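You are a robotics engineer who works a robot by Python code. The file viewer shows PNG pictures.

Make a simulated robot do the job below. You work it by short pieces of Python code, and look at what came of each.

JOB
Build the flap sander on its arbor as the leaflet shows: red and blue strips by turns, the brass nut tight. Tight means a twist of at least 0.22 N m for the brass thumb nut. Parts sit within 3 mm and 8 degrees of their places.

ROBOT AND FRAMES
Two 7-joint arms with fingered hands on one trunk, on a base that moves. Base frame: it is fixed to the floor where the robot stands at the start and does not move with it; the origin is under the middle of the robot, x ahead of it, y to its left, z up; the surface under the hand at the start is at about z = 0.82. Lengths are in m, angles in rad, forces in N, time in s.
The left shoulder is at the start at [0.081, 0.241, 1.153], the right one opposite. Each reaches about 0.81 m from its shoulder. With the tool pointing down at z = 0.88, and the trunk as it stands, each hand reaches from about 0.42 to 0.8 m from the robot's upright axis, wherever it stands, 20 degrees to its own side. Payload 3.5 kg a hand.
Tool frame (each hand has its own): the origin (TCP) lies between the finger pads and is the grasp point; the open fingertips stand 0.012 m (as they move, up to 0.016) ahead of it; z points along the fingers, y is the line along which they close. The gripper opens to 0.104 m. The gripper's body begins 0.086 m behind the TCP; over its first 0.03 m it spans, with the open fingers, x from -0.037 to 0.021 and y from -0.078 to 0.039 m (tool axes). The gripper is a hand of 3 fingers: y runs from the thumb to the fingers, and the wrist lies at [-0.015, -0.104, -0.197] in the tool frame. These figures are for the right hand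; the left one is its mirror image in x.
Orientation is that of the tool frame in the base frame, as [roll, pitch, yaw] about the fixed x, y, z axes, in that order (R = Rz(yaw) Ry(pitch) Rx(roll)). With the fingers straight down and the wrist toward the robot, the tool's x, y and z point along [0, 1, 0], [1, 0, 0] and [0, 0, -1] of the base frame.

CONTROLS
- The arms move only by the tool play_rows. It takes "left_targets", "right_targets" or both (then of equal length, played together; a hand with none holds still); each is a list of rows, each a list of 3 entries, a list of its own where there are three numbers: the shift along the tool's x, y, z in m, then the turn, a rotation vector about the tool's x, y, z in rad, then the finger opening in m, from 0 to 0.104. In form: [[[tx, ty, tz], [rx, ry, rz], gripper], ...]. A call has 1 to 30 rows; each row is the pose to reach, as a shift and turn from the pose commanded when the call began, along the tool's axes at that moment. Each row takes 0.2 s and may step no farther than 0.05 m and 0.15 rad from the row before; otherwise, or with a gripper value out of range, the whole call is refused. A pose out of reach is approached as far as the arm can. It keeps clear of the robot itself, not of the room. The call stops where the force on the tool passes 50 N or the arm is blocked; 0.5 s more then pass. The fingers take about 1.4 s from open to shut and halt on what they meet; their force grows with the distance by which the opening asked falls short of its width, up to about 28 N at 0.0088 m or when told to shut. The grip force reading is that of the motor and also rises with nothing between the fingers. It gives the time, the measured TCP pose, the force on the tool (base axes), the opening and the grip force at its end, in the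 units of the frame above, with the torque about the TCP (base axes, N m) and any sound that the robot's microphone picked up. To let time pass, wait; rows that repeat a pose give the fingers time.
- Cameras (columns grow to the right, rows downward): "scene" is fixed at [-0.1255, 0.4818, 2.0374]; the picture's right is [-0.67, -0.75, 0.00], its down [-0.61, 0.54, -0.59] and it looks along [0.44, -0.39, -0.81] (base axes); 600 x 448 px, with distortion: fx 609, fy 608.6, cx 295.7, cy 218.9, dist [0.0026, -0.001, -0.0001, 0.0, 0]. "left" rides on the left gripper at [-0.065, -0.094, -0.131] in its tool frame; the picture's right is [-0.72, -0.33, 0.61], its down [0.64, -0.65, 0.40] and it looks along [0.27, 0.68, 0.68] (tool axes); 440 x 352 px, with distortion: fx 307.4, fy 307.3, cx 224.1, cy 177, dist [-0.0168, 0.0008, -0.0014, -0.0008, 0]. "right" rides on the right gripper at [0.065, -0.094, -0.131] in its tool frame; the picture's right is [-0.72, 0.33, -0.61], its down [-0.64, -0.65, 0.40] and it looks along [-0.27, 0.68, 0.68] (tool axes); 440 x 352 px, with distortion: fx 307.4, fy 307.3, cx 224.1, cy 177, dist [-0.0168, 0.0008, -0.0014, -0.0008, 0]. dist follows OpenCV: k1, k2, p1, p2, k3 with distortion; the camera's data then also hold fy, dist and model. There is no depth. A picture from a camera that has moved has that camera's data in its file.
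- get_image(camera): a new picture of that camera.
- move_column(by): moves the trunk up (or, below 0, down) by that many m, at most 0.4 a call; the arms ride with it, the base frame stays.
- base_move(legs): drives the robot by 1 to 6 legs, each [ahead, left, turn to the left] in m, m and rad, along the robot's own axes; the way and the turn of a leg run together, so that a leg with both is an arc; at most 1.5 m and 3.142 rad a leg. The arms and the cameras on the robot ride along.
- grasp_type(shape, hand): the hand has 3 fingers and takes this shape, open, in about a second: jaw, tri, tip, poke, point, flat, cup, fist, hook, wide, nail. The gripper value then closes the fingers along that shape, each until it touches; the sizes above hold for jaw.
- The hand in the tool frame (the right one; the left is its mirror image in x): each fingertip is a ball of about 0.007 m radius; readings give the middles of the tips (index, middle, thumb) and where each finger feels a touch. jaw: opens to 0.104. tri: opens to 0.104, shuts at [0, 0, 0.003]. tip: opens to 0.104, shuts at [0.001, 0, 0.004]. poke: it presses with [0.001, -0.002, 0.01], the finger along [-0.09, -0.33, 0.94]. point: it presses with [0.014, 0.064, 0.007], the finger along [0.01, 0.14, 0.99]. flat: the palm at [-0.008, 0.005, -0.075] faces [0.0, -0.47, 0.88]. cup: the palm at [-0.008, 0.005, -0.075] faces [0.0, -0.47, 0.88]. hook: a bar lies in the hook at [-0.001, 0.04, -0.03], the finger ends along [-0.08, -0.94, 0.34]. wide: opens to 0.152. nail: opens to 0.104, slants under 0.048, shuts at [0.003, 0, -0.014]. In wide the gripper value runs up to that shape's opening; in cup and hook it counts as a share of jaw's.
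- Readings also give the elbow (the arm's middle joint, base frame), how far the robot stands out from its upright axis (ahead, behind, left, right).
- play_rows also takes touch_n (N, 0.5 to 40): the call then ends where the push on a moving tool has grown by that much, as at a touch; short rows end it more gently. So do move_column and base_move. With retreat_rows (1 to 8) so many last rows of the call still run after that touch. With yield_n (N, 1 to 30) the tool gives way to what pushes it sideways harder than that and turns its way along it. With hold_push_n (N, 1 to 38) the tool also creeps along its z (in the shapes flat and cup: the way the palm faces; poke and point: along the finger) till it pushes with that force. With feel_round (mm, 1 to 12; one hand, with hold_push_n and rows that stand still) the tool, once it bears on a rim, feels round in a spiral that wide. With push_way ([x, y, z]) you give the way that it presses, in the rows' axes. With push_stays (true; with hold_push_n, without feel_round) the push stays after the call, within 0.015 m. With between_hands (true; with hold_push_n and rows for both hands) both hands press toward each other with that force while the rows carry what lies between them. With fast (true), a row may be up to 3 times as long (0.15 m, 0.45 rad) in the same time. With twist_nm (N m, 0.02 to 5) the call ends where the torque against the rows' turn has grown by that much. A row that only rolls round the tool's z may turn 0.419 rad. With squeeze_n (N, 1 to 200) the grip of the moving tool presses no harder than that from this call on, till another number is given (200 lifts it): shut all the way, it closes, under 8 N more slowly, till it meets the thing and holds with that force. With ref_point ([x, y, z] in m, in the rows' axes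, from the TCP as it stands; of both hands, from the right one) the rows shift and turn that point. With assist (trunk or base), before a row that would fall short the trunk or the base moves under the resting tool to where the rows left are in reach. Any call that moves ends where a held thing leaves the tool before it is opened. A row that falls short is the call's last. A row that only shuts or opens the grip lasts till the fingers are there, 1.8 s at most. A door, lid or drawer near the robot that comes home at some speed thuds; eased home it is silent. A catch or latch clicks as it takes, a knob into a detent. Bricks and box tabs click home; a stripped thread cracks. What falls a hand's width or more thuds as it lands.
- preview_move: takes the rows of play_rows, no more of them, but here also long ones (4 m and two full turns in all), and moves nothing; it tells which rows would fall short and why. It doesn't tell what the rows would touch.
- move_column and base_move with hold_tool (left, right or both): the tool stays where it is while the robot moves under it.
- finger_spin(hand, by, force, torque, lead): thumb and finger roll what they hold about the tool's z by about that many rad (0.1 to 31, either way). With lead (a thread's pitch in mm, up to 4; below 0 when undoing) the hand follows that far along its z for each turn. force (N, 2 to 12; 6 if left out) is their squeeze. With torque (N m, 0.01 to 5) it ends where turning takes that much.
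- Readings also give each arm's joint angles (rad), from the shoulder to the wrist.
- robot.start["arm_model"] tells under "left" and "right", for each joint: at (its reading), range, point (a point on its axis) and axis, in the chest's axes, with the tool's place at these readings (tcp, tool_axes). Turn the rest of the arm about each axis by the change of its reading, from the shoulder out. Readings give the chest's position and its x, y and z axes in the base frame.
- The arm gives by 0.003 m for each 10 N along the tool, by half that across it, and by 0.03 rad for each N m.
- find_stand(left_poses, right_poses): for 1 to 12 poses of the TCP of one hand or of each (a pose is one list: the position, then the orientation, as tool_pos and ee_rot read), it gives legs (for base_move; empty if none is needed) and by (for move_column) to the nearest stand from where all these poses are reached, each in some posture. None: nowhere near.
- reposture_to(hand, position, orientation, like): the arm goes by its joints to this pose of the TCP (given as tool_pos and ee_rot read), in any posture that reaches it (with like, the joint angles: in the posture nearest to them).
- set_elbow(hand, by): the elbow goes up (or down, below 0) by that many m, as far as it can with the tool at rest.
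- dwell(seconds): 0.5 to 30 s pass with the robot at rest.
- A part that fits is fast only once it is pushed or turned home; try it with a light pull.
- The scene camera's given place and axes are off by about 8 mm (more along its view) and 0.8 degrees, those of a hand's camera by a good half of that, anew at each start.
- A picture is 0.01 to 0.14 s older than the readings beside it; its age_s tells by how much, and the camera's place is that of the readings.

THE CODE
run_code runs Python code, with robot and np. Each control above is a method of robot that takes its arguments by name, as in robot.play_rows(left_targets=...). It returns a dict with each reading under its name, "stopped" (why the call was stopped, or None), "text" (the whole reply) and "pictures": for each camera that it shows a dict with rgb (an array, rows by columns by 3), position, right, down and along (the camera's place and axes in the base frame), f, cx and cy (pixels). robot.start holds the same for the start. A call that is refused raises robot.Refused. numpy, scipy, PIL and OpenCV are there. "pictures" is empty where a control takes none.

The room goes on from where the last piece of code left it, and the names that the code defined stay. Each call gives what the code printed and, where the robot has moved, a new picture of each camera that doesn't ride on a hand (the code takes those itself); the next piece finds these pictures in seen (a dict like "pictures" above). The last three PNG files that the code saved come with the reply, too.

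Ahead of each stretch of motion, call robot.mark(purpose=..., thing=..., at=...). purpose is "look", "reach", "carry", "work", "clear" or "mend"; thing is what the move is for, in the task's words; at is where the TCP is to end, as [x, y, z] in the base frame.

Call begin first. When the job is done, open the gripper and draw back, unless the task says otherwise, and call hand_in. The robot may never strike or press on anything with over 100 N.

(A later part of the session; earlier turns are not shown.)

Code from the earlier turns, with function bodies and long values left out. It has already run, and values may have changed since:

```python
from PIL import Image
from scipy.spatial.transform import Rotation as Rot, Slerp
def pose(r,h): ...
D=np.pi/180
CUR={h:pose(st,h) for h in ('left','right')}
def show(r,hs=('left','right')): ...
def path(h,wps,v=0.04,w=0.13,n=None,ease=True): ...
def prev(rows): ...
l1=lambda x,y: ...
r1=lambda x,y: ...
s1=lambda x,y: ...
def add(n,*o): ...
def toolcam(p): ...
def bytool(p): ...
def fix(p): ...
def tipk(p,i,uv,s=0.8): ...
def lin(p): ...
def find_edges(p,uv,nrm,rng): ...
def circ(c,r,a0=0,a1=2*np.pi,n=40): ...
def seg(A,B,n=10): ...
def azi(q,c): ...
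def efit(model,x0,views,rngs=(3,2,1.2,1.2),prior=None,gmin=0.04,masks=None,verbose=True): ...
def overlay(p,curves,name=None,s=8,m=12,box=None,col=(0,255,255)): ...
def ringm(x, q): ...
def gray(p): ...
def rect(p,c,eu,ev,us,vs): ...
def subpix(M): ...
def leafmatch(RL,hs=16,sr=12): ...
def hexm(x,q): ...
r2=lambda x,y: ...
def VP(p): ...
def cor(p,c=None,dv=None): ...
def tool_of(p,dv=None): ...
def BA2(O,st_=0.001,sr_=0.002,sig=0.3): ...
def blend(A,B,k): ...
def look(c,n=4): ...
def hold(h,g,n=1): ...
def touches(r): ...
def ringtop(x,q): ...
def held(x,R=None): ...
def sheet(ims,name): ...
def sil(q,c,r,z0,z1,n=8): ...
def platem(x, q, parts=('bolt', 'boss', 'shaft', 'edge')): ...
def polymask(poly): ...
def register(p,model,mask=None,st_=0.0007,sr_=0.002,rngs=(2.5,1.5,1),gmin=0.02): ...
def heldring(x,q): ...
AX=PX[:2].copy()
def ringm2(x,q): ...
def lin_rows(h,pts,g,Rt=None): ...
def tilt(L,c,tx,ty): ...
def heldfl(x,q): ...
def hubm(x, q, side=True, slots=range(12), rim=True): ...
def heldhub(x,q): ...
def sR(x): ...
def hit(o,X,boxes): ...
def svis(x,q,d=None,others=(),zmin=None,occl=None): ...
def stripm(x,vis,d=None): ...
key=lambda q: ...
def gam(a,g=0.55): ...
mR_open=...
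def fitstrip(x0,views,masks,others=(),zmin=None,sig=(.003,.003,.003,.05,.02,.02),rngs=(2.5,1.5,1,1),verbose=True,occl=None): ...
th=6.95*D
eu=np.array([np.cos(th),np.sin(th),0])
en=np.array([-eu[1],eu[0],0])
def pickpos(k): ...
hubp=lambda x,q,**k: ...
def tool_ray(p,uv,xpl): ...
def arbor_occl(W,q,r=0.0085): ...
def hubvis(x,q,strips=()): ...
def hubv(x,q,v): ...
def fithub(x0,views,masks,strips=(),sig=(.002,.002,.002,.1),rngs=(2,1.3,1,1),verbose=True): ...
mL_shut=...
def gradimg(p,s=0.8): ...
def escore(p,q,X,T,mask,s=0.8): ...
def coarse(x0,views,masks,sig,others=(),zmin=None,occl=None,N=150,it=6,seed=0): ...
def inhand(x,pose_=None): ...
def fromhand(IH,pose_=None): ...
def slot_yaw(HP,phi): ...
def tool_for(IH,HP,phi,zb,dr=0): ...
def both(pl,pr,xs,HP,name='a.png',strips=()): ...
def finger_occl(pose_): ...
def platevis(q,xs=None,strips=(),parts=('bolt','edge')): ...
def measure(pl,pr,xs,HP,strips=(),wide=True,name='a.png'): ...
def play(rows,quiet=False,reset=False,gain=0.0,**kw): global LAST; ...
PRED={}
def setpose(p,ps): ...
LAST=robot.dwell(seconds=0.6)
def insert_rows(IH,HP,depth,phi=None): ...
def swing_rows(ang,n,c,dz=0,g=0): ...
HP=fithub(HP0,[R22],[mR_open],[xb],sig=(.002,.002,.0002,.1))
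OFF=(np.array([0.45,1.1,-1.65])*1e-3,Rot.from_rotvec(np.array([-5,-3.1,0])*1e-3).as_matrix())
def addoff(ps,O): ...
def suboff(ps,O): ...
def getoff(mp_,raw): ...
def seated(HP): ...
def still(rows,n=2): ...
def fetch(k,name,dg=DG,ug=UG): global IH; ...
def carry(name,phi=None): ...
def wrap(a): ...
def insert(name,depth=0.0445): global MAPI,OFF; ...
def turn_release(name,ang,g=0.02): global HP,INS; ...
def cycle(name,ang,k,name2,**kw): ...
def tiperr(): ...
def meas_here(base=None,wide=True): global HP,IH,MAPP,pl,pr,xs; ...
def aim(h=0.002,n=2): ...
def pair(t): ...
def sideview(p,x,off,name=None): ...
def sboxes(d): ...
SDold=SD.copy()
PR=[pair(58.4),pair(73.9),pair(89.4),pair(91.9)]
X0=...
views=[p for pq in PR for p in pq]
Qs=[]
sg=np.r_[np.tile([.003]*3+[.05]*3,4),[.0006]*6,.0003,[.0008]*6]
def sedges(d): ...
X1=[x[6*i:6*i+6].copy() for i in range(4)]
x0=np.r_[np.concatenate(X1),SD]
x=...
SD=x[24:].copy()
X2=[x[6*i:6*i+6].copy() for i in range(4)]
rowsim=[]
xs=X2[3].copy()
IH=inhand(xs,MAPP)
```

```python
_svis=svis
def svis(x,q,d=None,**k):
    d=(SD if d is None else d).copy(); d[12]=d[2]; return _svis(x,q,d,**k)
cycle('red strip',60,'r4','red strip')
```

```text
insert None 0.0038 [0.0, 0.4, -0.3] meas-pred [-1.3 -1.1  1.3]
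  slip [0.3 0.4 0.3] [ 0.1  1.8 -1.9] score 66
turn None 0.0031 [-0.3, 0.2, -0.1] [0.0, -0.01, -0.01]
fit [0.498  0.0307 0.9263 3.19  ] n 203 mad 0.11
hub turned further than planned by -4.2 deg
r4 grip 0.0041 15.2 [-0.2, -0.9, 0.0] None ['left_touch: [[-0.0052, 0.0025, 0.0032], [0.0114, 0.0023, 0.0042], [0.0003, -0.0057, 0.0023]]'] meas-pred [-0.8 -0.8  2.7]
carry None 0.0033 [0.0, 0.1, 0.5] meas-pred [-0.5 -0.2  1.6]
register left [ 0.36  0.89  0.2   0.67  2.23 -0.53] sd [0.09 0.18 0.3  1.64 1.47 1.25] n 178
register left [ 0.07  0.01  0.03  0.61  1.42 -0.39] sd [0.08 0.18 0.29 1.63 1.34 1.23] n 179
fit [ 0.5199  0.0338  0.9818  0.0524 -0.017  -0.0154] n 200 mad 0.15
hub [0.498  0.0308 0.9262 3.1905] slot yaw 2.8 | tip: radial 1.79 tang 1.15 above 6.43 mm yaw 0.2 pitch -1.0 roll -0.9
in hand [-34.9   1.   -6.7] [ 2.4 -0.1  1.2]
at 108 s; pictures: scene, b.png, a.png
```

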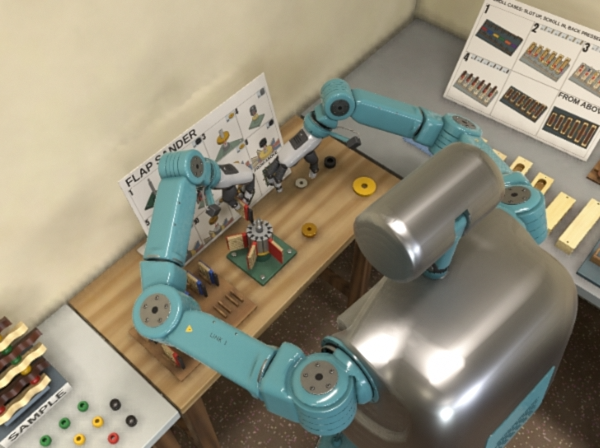

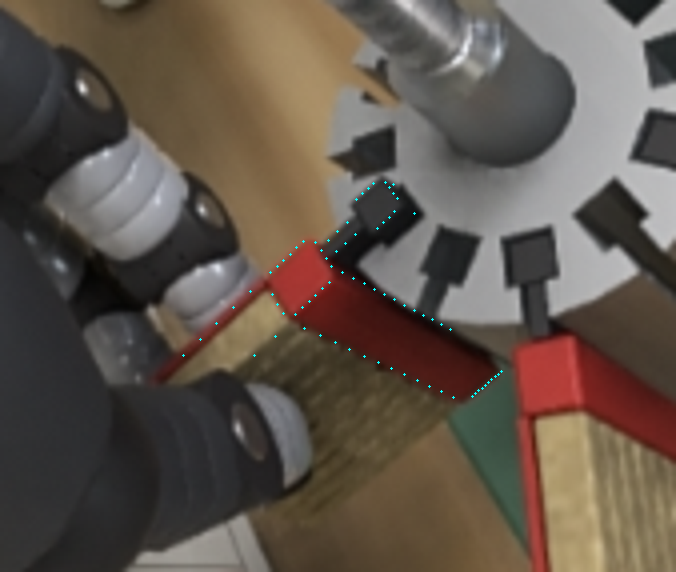

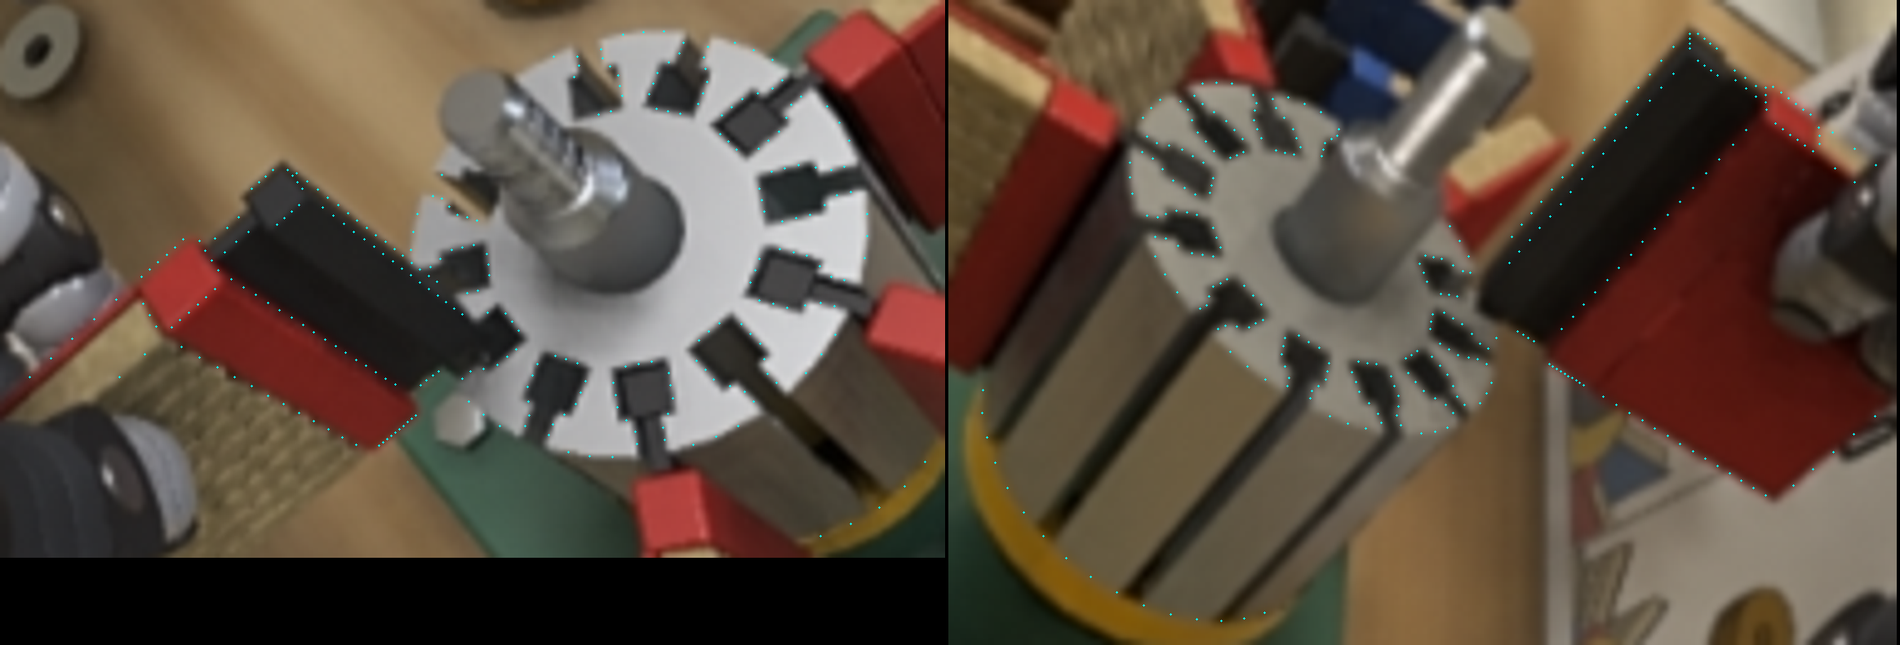

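```python
IHS=[]
def meanIH():
    p=np.mean([a[0] for a in IHS],0); R=Rot.from_matrix([a[1] for a in IHS]).mean().as_matrix(); return p,R
IHS+= [inhand(X2[i],tool_of(PR[i][0])) for i in(1,2)]
def cycle(name,ang,k,name2,**kw):
    global IH
    IHS.append(IH)
    e=tiperr()
    if np.hypot(e[0],e[1])>0.0011:
        aim(0.0022); e=tiperr()
        if np.hypot(e[0],e[1])>0.0011: print('STILL OFF'); return
    if not insert(name,kw.pop('depth',0.0445)): print('INSERT CHECK FAILED'); return
    if not turn_release(name,ang,kw.pop('g',0.02)): print('TURN STOPPED'); return
    if k is None: return
    r=fetch(k,name2,**kw); IH=meanIH()
    if r['stopped'] is None and 0.002<r['left_width']<0.009:
        r=carry(name2)
        if r['stopped'] is None: meas_here()
cycle('red strip',61.5,'r5','red strip')
```

```text
aim None [0.2, -0.5, -0.3]
register left [-0.32 -0.94 -0.22  0.03 -1.18  1.62] sd [0.07 0.17 0.28 1.75 1.33 1.27] n 172
register left [-0.03 -0.04 -0.07  0.06 -0.73  0.33] sd [0.07 0.17 0.27 1.72 1.28 1.26] n 173
fit [ 0.5188  0.0311  0.9771  0.0405 -0.0009 -0.0001] n 196 mad 0.18
hub [0.498  0.0307 0.9262 3.1902] slot yaw 2.8 | tip: radial -0.21 tang -0.69 above 1.69 mm yaw -0.5 pitch -0.1 roll -0.0
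in hand [-34.7   0.7  -6.5] [ 1.8 -0.   1.2]
insert None 0.0033 [-1.6, -0.3, 0.5] meas-pred [ 0.1 -1.2  0.8]
  slip [ 0.3 -0.1  0.3] [-0.6  2.5  0.2] score 59
turn None 0.0015 [0.7, -0.9, 0.4] [-0.06, -0.05, 0.01]
fit [0.498  0.0306 0.9263 4.3216] n 191 mad 0.09
hub turned further than planned by -0.8 deg
r5 grip 0.0042 14.7 [0.1, -0.4, 0.2] None ['left_touch: [[-0.005, 0.0057, 0.0042], [0.0115, 0.0048, 0.0028], [0.0002, -0.0029, 0.0029]]'] meas-pred [-1.5 -0.5  1.3]
carry None 0.0038 [-0.3, -0.6, 0.6] meas-pred [-0.8 -1.3  0.8]
register left [ 0.73  0.34 -0.11  0.93  0.43  0.39] sd [0.08 0.17 0.28 1.76 1.26 1.25] n 178
register left [ 0.01 -0.02  0.01  0.77  0.19  0.13] sd [0.08 0.17 0.28 1.74 1.26 1.25] n 175
fit [0.5199 0.0323 0.981  0.1286 0.0059 0.0089] n 195 mad 0.16
hub [0.498  0.0306 0.9263 4.3219] slot yaw 7.6 | tip: radial 0.53 tang -0.88 above 5.50 mm yaw -0.3 pitch 0.3 roll 0.5
in hand [-34.8   2.9  -6.7] [0.9 0.8 2.5]
at 126 s; pictures: scene, b.png, a.png
```

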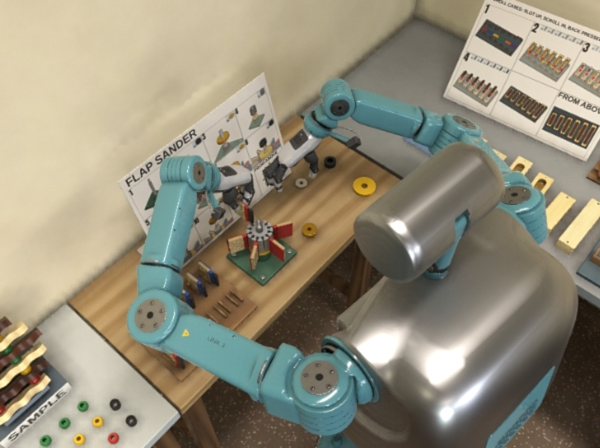

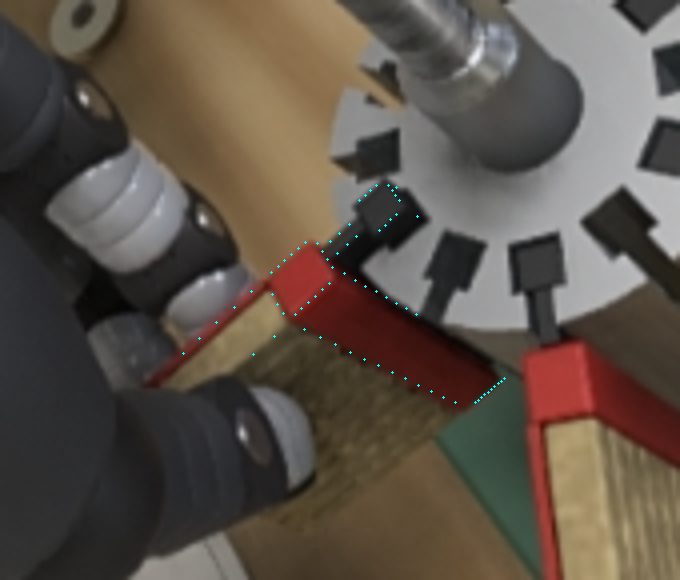

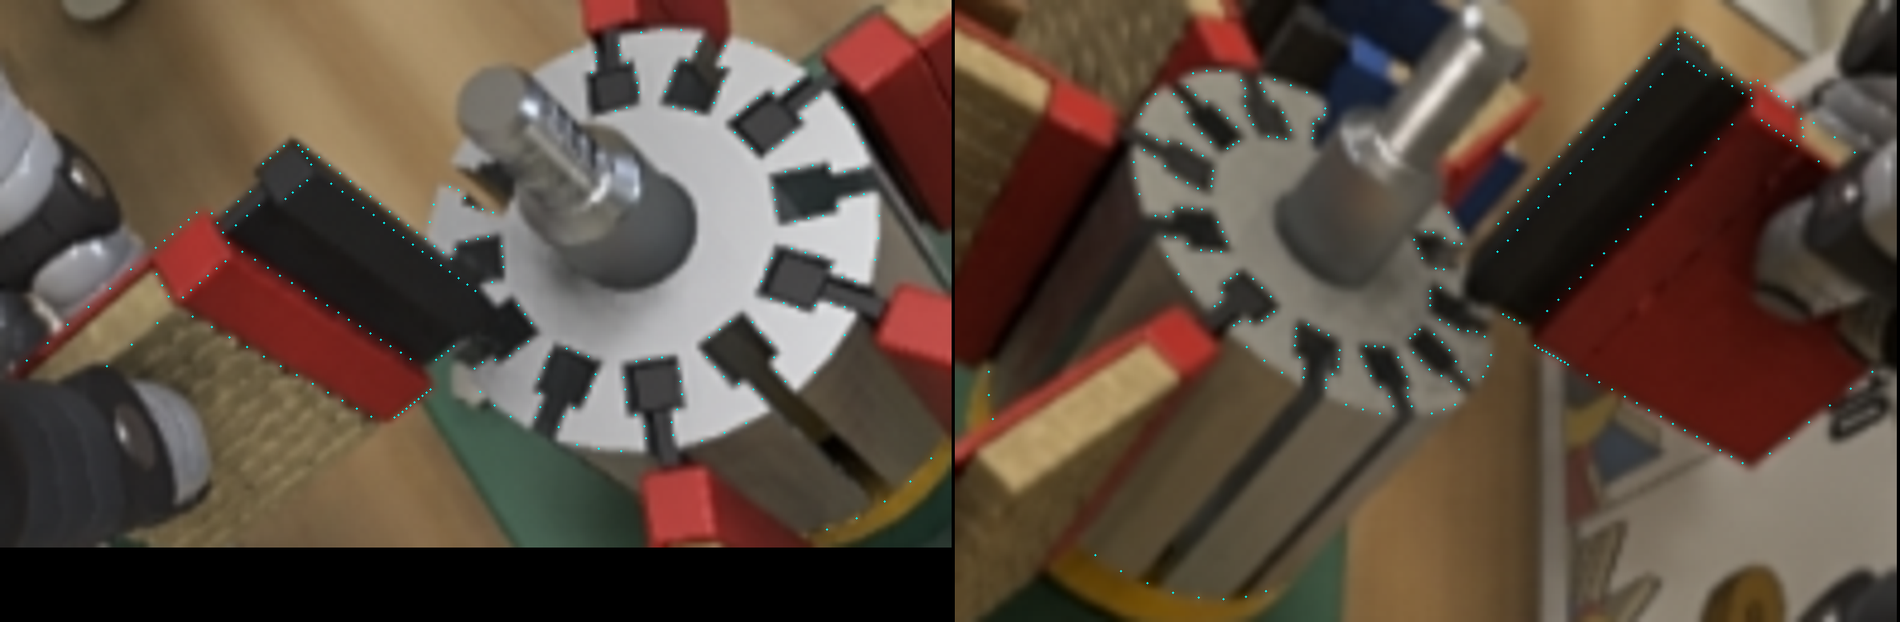

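```python
cycle('red strip',61.5,'r6','red strip')
```

```text
insert stopped in row 17 (left hand): the force on the tool changed by as much as was asked; the commanded pose now lies on the row's line, as far along as the tool got 0.0037 [0.8, 0.3, -0.8] meas-pred [-0.4 -0.5  0. ]
INSERT CHECK FAILED
at 130 s; pictures: scene
```

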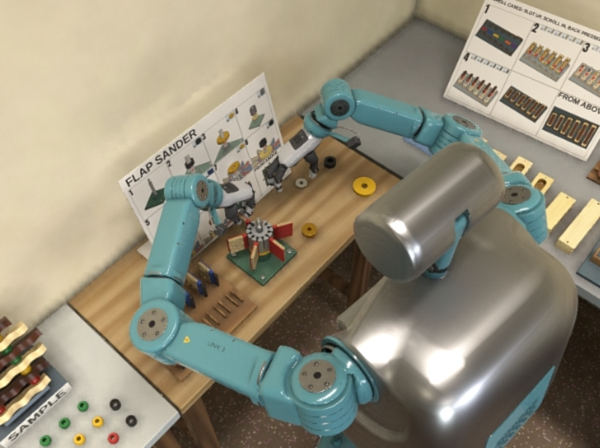

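```python
show(LAST,('left',))
CUR['left']=PRED['left']
p=look('left');p2=look('right'); setpose(p,MAPI)
register(p,lambda q:hubv(HP,q,hubvis(HP,q,[fromhand(IH,MAPI)]+seated(HP))),mL_shut,st_=0.0012,rngs=(3,2,1.3,1))
x0=fromhand(IH,tool_of(p)); print(x0,HP)
hubocc=lambda W,q: finger_occl(MAPI)(W,q)|((np.linalg.norm(W[:,:2]-HP[:2],axis=1)<0.03)&(W[:,2]<HP[2]))
sheet([overlay(q,stripm(x0,svis(x0,cor(q),others=seated(HP),occl=hubocc)),s=6,m=35) for q in(p,p2)],'a.png')
```

```text
t 129.9 stopped stopped in row 17 (left hand): the force on the tool changed by as much as was asked; the commanded pose now lies on the row's line, as far along as the tool got
  left [0.5523 0.0396 0.9259] psi -83.6 z [ 0.017  -0.0349 -0.9992] F [0.8, 0.3, -0.8] M [0.0, -0.02, -0.02] w 0.0037 g 15.4
   left_touch: [[-0.0066, 0.0047, 0.004], [0.0099, 0.0054, 0.0026], [-0.0004, -0.0036, 0.003]] | left joints allow a turn about the tool's z of: [1.047, -3.491] | stopped in row 17 (left hand): the force on the tool changed by as much as was asked; the commanded pose now lies on the row's line, as far along as the tool got
register left [-0.6   0.31  0.13  1.99 -1.1  -4.04] sd [0.04 0.16 0.22 1.65 1.72 1.32] n 171
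[ 0.5183  0.0339  0.9311  0.1291 -0.0014  0.0018] [0.498  0.0306 0.9263 4.3219]
at 130 s; pictures: a.png
```

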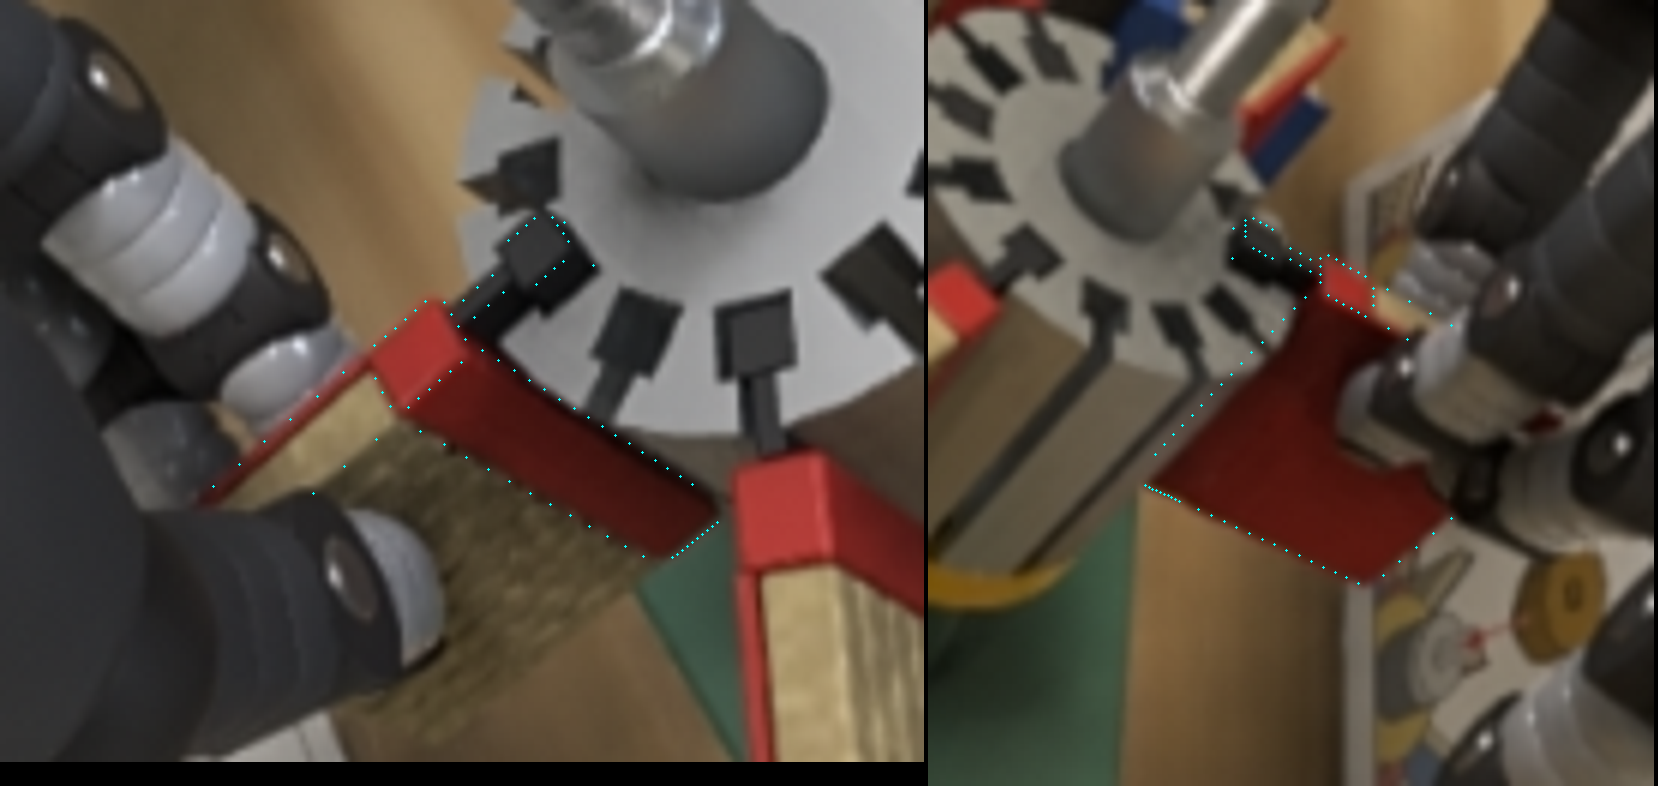

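```python
def insert(name,depth=0.0445):
    global OFF,MAPI
    raw=CUR['left']; O=getoff(MAPP,raw); OFF=(0.5*(OFF[0]+O[0]),OFF[1])
    CUR['left']=MAPP; rows=insert_rows(IH,HP,depth); t,R=MAPP; CUR['left']=raw
    robot.mark(purpose='work',thing=name,at=(t+R@rows[-1][0]).tolist())
    r=play({'left':rows},quiet=True,touch_n=2.8)
    MAPI=(t+R@np.array(rows[-1][0]),R@Rot.from_rotvec(rows[-1][1]).as_matrix())
    d=pose(r,'left')[0]-PRED['left'][0]
    print('insert',r['stopped'],r['left_width'],r['left_wrist_force'],'meas-pred',np.round(d*1e3,1))
    if r['stopped']: return False
    p=look('left',2); setpose(p,MAPI); x0=fromhand(IH,MAPI)
    hubocc=lambda W,q: finger_occl(MAPI)(W,q)|((np.linalg.norm(W[:,:2]-HP[:2],axis=1)<0.03)&(W[:,2]<HP[2]))
    x=fitstrip(x0,[p],[mL_shut],seated(HP),sig=(.002,.001,.001,.02,.03,.02),occl=hubocc,verbose=False)
    sc=escore(p,cor(p),*stripm(x,svis(x,cor(p),others=seated(HP),occl=hubocc))[0],mL_shut)
    print('  slip',np.round((x-x0)[:3]*1e3,1),np.round((x-x0)[3:]/D,1),'score %.0f'%sc)
    overlay(p,stripm(x,svis(x,cor(p),others=seated(HP),occl=hubocc)),'b.png',s=4,m=45)
    return abs(x[4]-x0[4])<4*D and sc>20
def nextone(k,name2,**kw):
    global IH
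    r=fetch(k,name2,**kw); IH=meanIH()
    if r['stopped'] is None and 0.002<r['left_width']<0.009:
        r=carry(name2)
        if r['stopped'] is None: meas_here()
if turn_release('red strip',61.5): nextone('r6','red strip')
```

```text
turn None 0.0029 [0.2, -0.2, 0.2] [-0.04, -0.02, 0.03]
fit [0.498  0.031  0.9263 5.3334] n 188 mad 0.09
hub turned further than planned by -2.9 deg
r6 grip 0.0024 14.6 [-0.1, -0.7, 0.6] None ['left_touch: [[-0.0062, 0.0021, 0.0033], [0.0104, 0.002, 0.0047], [-0.0004, -0.005, 0.0026]]'] meas-pred [-1.8 -1.3  1.4]
carry None 0.0026 [-0.4, 0.0, -0.3] meas-pred [-1.4 -1.1  1.6]
register left [-0.07 -0.42  0.39  1.66  0.57 -1.92] sd [0.08 0.18 0.29 1.85 1.32 1.29] n 177
register left [ 0.01 -0.04  0.08  1.61  0.56 -0.34] sd [0.08 0.17 0.28 1.82 1.29 1.27] n 177
fit [ 0.5192  0.0335  0.981   0.109  -0.0139  0.0031] n 191 mad 0.16
hub [0.498  0.031  0.9262 5.3342] slot yaw 5.6 | tip: radial 0.98 tang 0.53 above 5.65 mm yaw 0.6 pitch -0.8 roll 0.2
in hand [-34.5   1.1  -6.3] [ 1.8 -0.4  2.2]
at 143 s; pictures: scene, a.png
```

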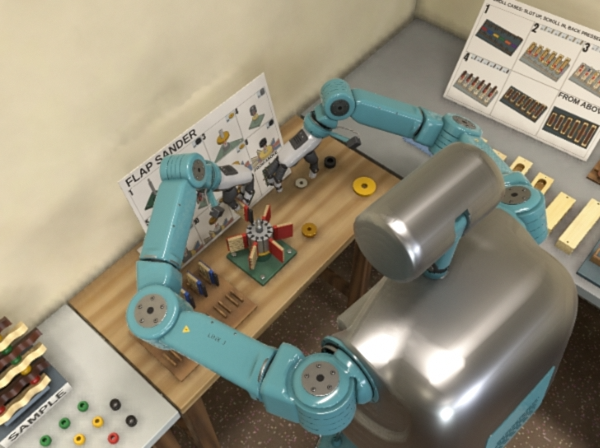

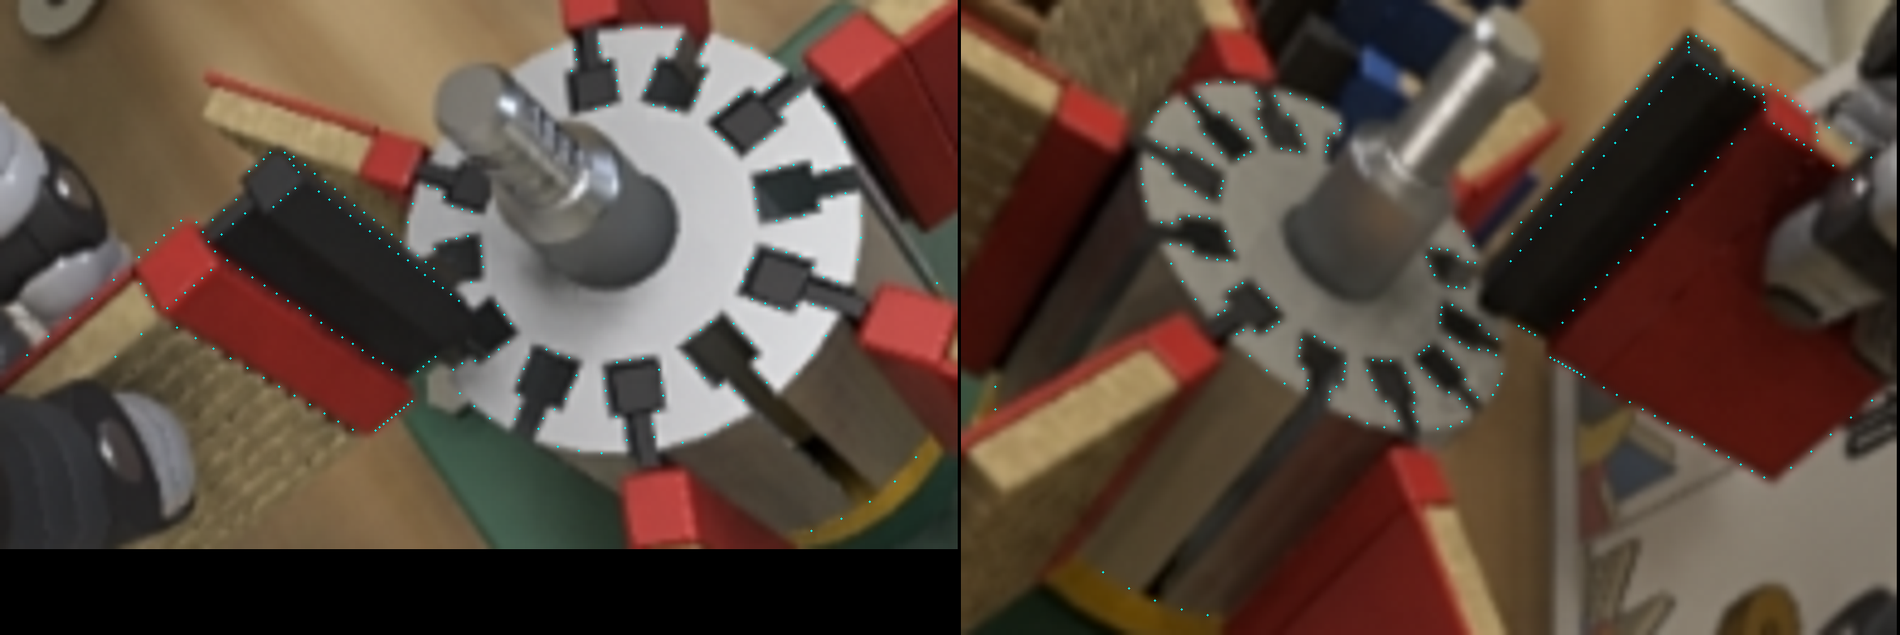

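```python
def clearance(rows,IH):
    t,R=CUR['left']; m=1; C=np.array([[u,n_,-SD[9]] for u in np.linspace(-.003,.055,6) for n_ in(-.004,.004)]); ma=1
    prevp=np.zeros(3);prevr=np.zeros(3)
    for a,b,g in rows:
        for s in(.25,.5,.75,1):
            aa=prevp+s*(np.array(a)-prevp); bb=prevr+s*(np.array(b)-prevr)
            W=t+R@aa+(IH[0]+C@IH[1].T)@(R@Rot.from_rotvec(bb).as_matrix()).T; r_=np.linalg.norm(W[:,:2]-AX,axis=1)
            m=min(m,np.maximum(r_-0.078,W[:,2]-0.926).min()); ma=min(ma,r_.min()-0.007)
        prevp=np.array(a);prevr=np.array(b)
    return m,ma
def carry(name,phi=None):
    tp,tR=suboff(tool_for(IH,HP,th,HP[2]+0.0055),OFF); t,R=CUR['left']
    robot.mark(purpose='carry',thing=name,at=[float(tp[0]),float(tp[1]),0.926])
    w3=tp+0.10*en-0.010*eu+[0,0,0.007]; d=(w3-t)*[1,1,0]
    w=[(t+[0,0,0.02],R,0),(t+(0.05 if np.linalg.norm(d)<0.08 else 0.2)*d+[0,0,0.07],R,0),(w3,blend((t,R),(t,tR),.6)[1],0),(tp+0.03*en-0.001*eu+[0,0,0.007],tR,0),(tp,tR,0)]
    rows=path('left',w,v=0.032); c=clearance(rows,IH); print('clearance to wheel, arbor mm',np.round(np.array(c)*1e3,1))
    assert c[0]>0.003 and c[1]>0.006
    r=play({'left':still(rows,3)},quiet=True); print('carry',r['stopped'],r['left_width'],r['left_wrist_force'],'meas-pred',np.round((pose(r,'left')[0]-PRED['left'][0])*1e3,1))
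    return r
def cycle(name,ang,k,name2,depth=0.0445,g=0.02,**kw):
    IHS.append(IH)
    e=tiperr()
    if np.hypot(e[0],e[1])>0.0012:
        aim(0.0022); e=tiperr()
        if np.hypot(e[0],e[1])>0.0012: print('STILL OFF'); return
    if not insert(name,depth): print('INSERT CHECK FAILED'); return
    if not turn_release(name,ang,g): print('TURN STOPPED'); return
    if k is not None: nextone(k,name2,**kw)
_m=meanIH
def meanIH():
    p,R=_m(); return p+[0,0,0.001],R    # blues are gripped 1 mm shallower
cycle('red strip',32,'b1','blue strip',dg=0.0045)
```

```text
insert None 0.0026 [0.3, -0.4, 0.2] meas-pred [-1.   0.4  0.5]
  slip [-0.   0.1  0.4] [ 0.6  1.4 -0.6] score 63
turn None 0.0 [0.0, 0.0, -1.2] [0.02, -0.03, -0.01]
fit [0.4986 0.0315 0.9263 5.8832] n 187 mad 0.11
hub turned further than planned by -1.9 deg
b1 grip 0.0048 15.2 [-0.2, 1.4, 0.2] None ['left_touch: [[-0.007, 0.0041, 0.0045], [0.011, 0.0038, 0.0043], [0.0002, -0.0038, 0.0024]]'] meas-pred [ 0.1 -0.1  1.2]
clearance to wheel, arbor mm [ 6.6 11.4]
carry None 0.0036 [-0.3, 0.7, 0.0] meas-pred [-2.  -1.4  1.7]
register left [-0.18  0.51  0.21  1.06  3.44  2.29] sd [0.08 0.17 0.26 1.39 1.17 1.21] n 198
register left [0.05 0.   0.02 0.79 0.97 0.11] sd [0.07 0.17 0.25 1.35 1.12 1.2 ] n 199
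fit [ 0.5185  0.034   0.9811  0.1267 -0.0073  0.0031] n 188 mad 0.14
hub [0.4986 0.0314 0.9262 5.8828] slot yaw 7.1 | tip: radial -0.65 tang 0.32 above 5.71 mm yaw 0.2 pitch -0.4 roll 0.2
in hand [-35.7   2.   -5.4] [ 1.2 -0.3  2.2]
at 156 s; pictures: scene, b.png, a.png
```

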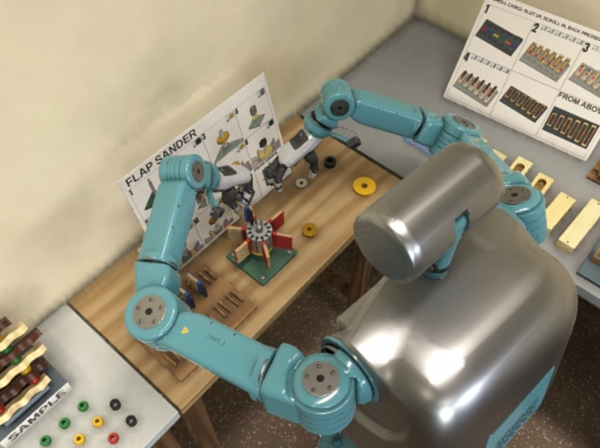

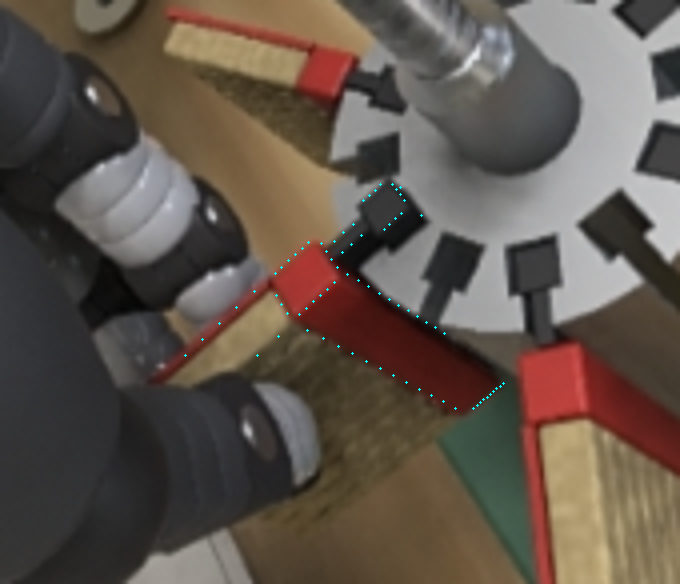

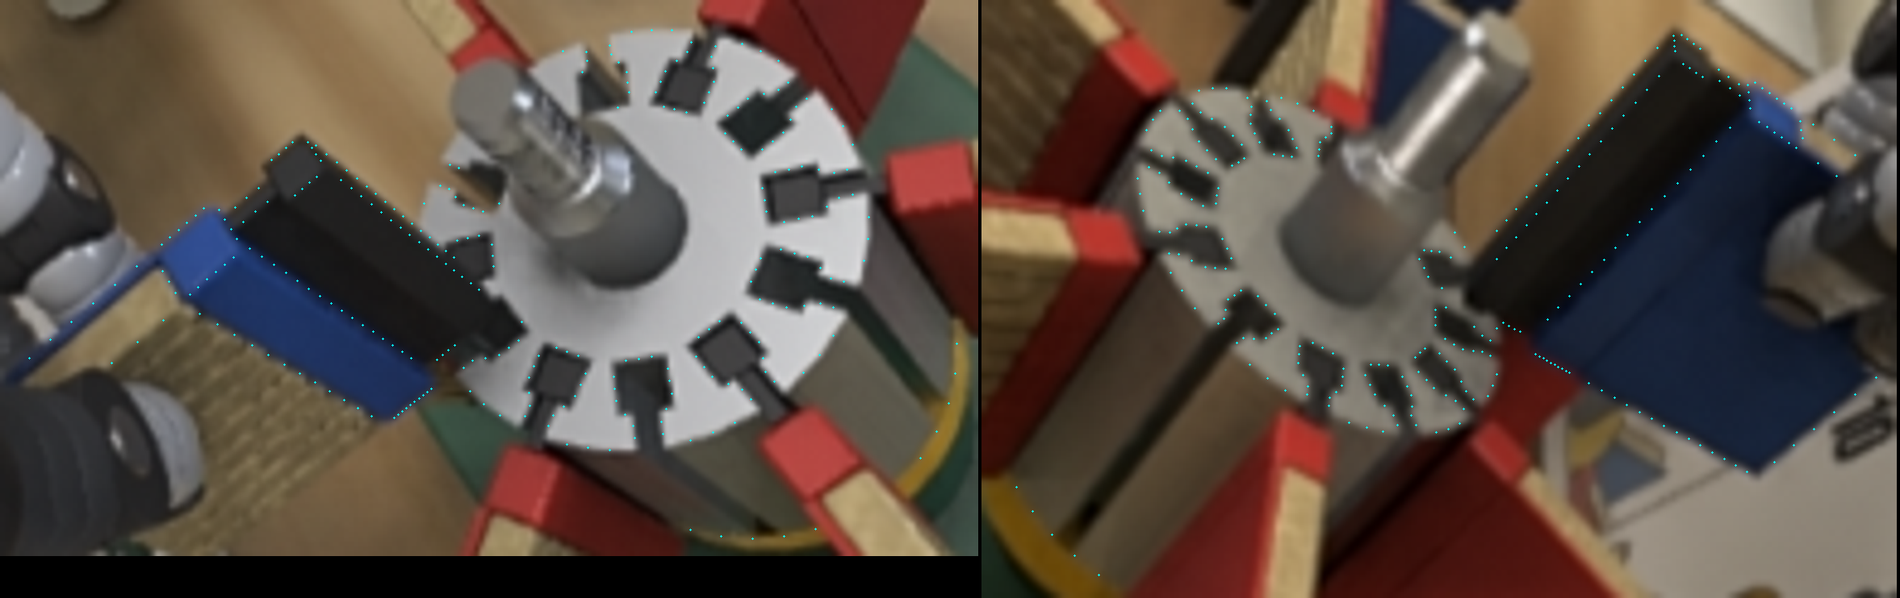

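```python
def meanIH():
    p,R=_m(); return np.r_[p[:2],-0.0055],R
cycle('blue strip',62,None,None,depth=0.0395,g=0.014)
p=look('left');p2=look('right')
sheet([np.array(Image.fromarray(q['rgb']).crop(b).resize((900,900),Image.LANCZOS)) for q,b in ((p,(200,80,440,320)),(p2,(80,0,280,200)))],'a.png')
```

```text
insert None 0.0047 [-0.2, -0.4, -0.3] meas-pred [-1.7 -0.7  1.2]
  slip [ 0.2  0.7 -0.2] [-0.6  1.3  0.2] score 54
turn None 0.004 [-0.6, -1.0, -1.6] [0.04, 0.01, 0.0]
fit [0.498  0.0307 0.9262 6.9022] n 188 mad 0.10
hub turned further than planned by -3.5 deg
at 164 s; pictures: scene, b.png, a.png
```

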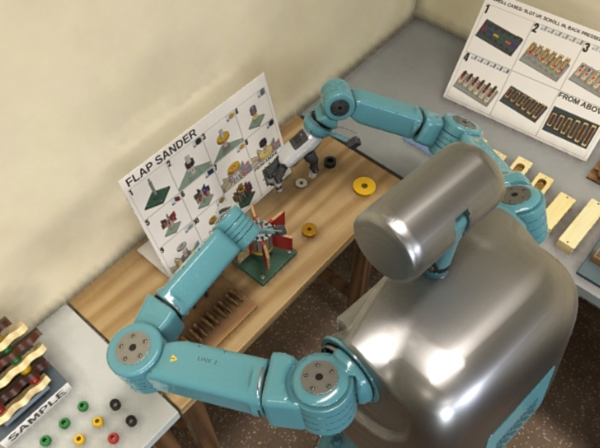

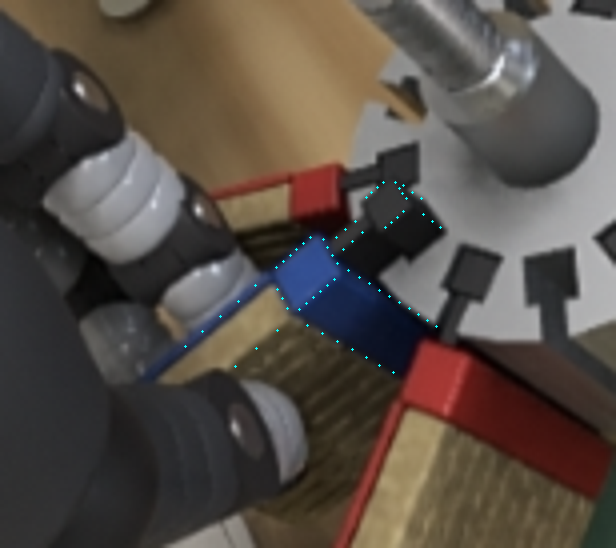

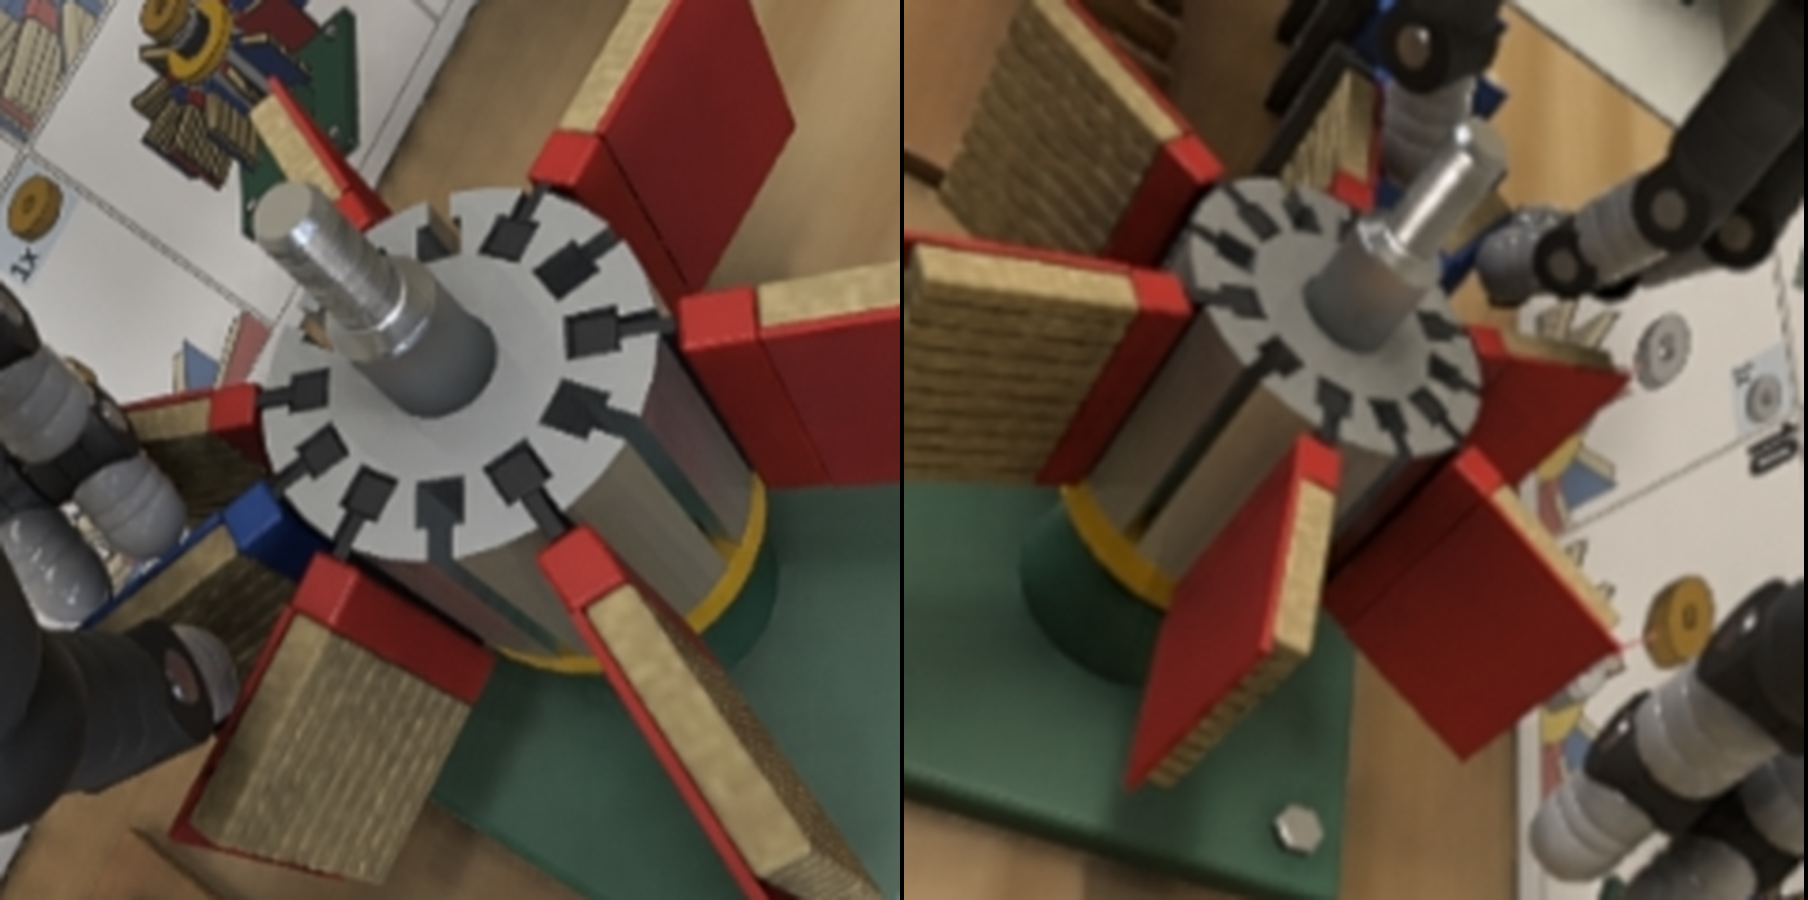

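```python
nextone('b2','blue strip',dg=0.0045)
```

```text
b2 grip 0.0041 14.9 [1.2, -0.3, -0.3] None ['left_touch: [[-0.006, 0.0051, 0.0038], [0.0102, 0.0041, 0.0041], [-0.0001, -0.0045, 0.0034]]'] meas-pred [-1.9 -1.6  1.8]
clearance to wheel, arbor mm [ 6.5 10.6]
carry None 0.004 [1.0, -0.1, -0.6] meas-pred [-1.3 -2.   0.1]
register left [-0.55 -0.49 -0.31  1.15  0.95  0.04] sd [0.1  0.18 0.33 1.86 1.84 1.31] n 171
register left [ 0.04 -0.06 -0.05  1.15  0.91 -0.12] sd [0.1  0.18 0.32 1.84 1.82 1.3 ] n 171
fit [0.5179 0.0306 0.9817 0.1222 0.0178 0.0027] n 193 mad 0.16
hub [0.498  0.0306 0.9262 6.9014] slot yaw 5.4 | tip: radial -2.15 tang -1.75 above 6.29 mm yaw 1.6 pitch 1.0 roll 0.2
in hand [-35.6   3.2  -6.5] [2.8 1.1 2.2]
at 171 s; pictures: scene, a.png
```

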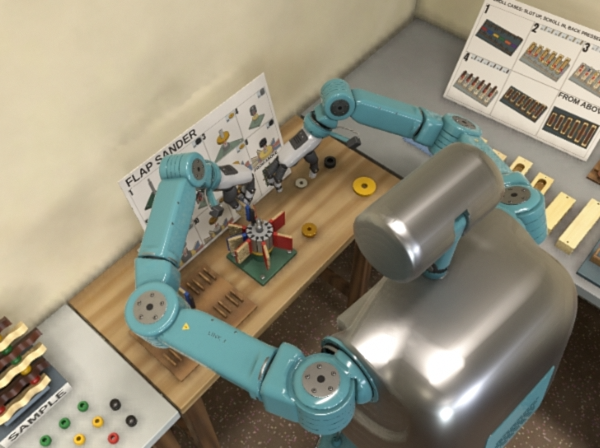

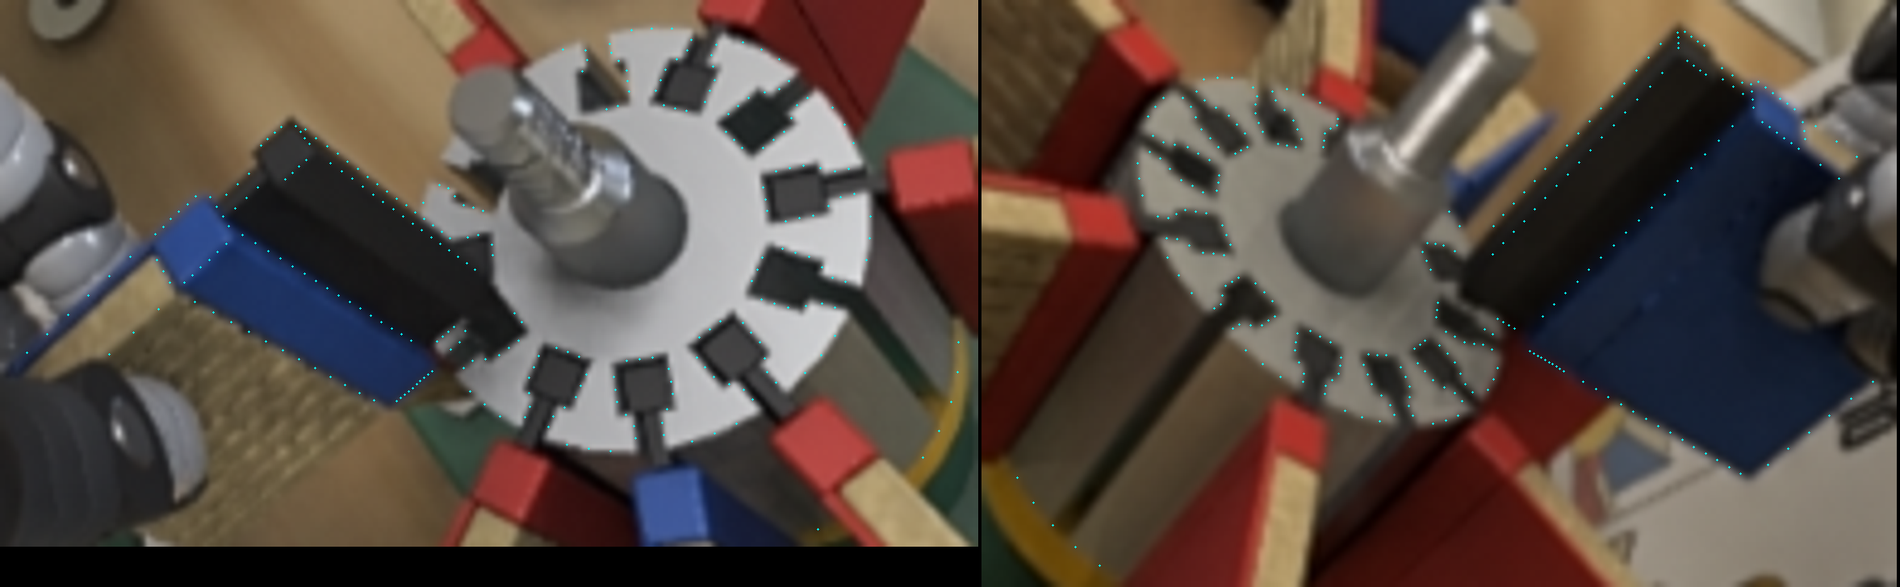

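```python
cycle('blue strip',62.5,'b3','blue strip',depth=0.039,g=0.014,dg=0.0045)
```

```text
aim None [-0.5, 1.2, -0.6]
register left [ 0.58  0.62  0.04  0.51 -0.13  0.95] sd [0.09 0.18 0.31 1.69 1.66 1.29] n 168
register left [-0.01  0.01  0.04  0.39 -0.24  0.24] sd [0.09 0.18 0.3  1.69 1.64 1.29] n 168
fit [ 0.5194  0.0333  0.9778  0.0936 -0.0021  0.0035] n 184 mad 0.15
hub [0.498  0.0307 0.9263 6.902 ] slot yaw 5.5 | tip: radial 0.61 tang 0.74 above 2.34 mm yaw -0.1 pitch -0.1 roll 0.2
in hand [-35.7   3.1  -6.7] [2.7 1.  2.4]
insert None 0.004 [0.3, 0.9, -0.6] meas-pred [ 0.5 -0.9  0.4]
  slip [ 0.3 -0.1  0.2] [-0.7  2.5  0.5] score 52
turn None 0.0012 [0.3, 0.2, -0.2] [-0.02, -0.01, 0.02]
fit [0.498  0.0308 0.9262 7.9664] n 188 mad 0.11
hub turned further than planned by -3.0 deg
b3 grip 0.0043 14.8 [-0.1, 0.3, 0.6] None ['left_touch: [[-0.0058, 0.0049, 0.0037], [0.0105, 0.0044, 0.0044], [0.0001, -0.004, 0.0021]]'] meas-pred [-0.7 -1.9  0.2]
clearance to wheel, arbor mm [ 6.6 10.6]
carry None 0.0044 [0.3, -0.2, -0.4] meas-pred [-0.1 -1.7  0.4]
register left [-0.23 -0.21  0.36  1.01  0.28  1.53] sd [0.09 0.18 0.3  1.86 1.46 1.3 ] n 171
register left [-0.01 -0.    0.08  1.12 -0.13  0.32] sd [0.09 0.18 0.3  1.85 1.47 1.29] n 171
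fit [ 0.5186  0.0312  0.9823  0.1533 -0.0071  0.0105] n 184 mad 0.14
hub [0.498  0.0306 0.9262 7.9653] slot yaw 6.4 | tip: radial -0.18 tang -1.19 above 6.97 mm yaw 2.4 pitch -0.4 roll 0.6
in hand [-35.2   3.7  -6.4] [ 3.7 -0.1  2.7]
at 187 s; pictures: scene, b.png, a.png
```

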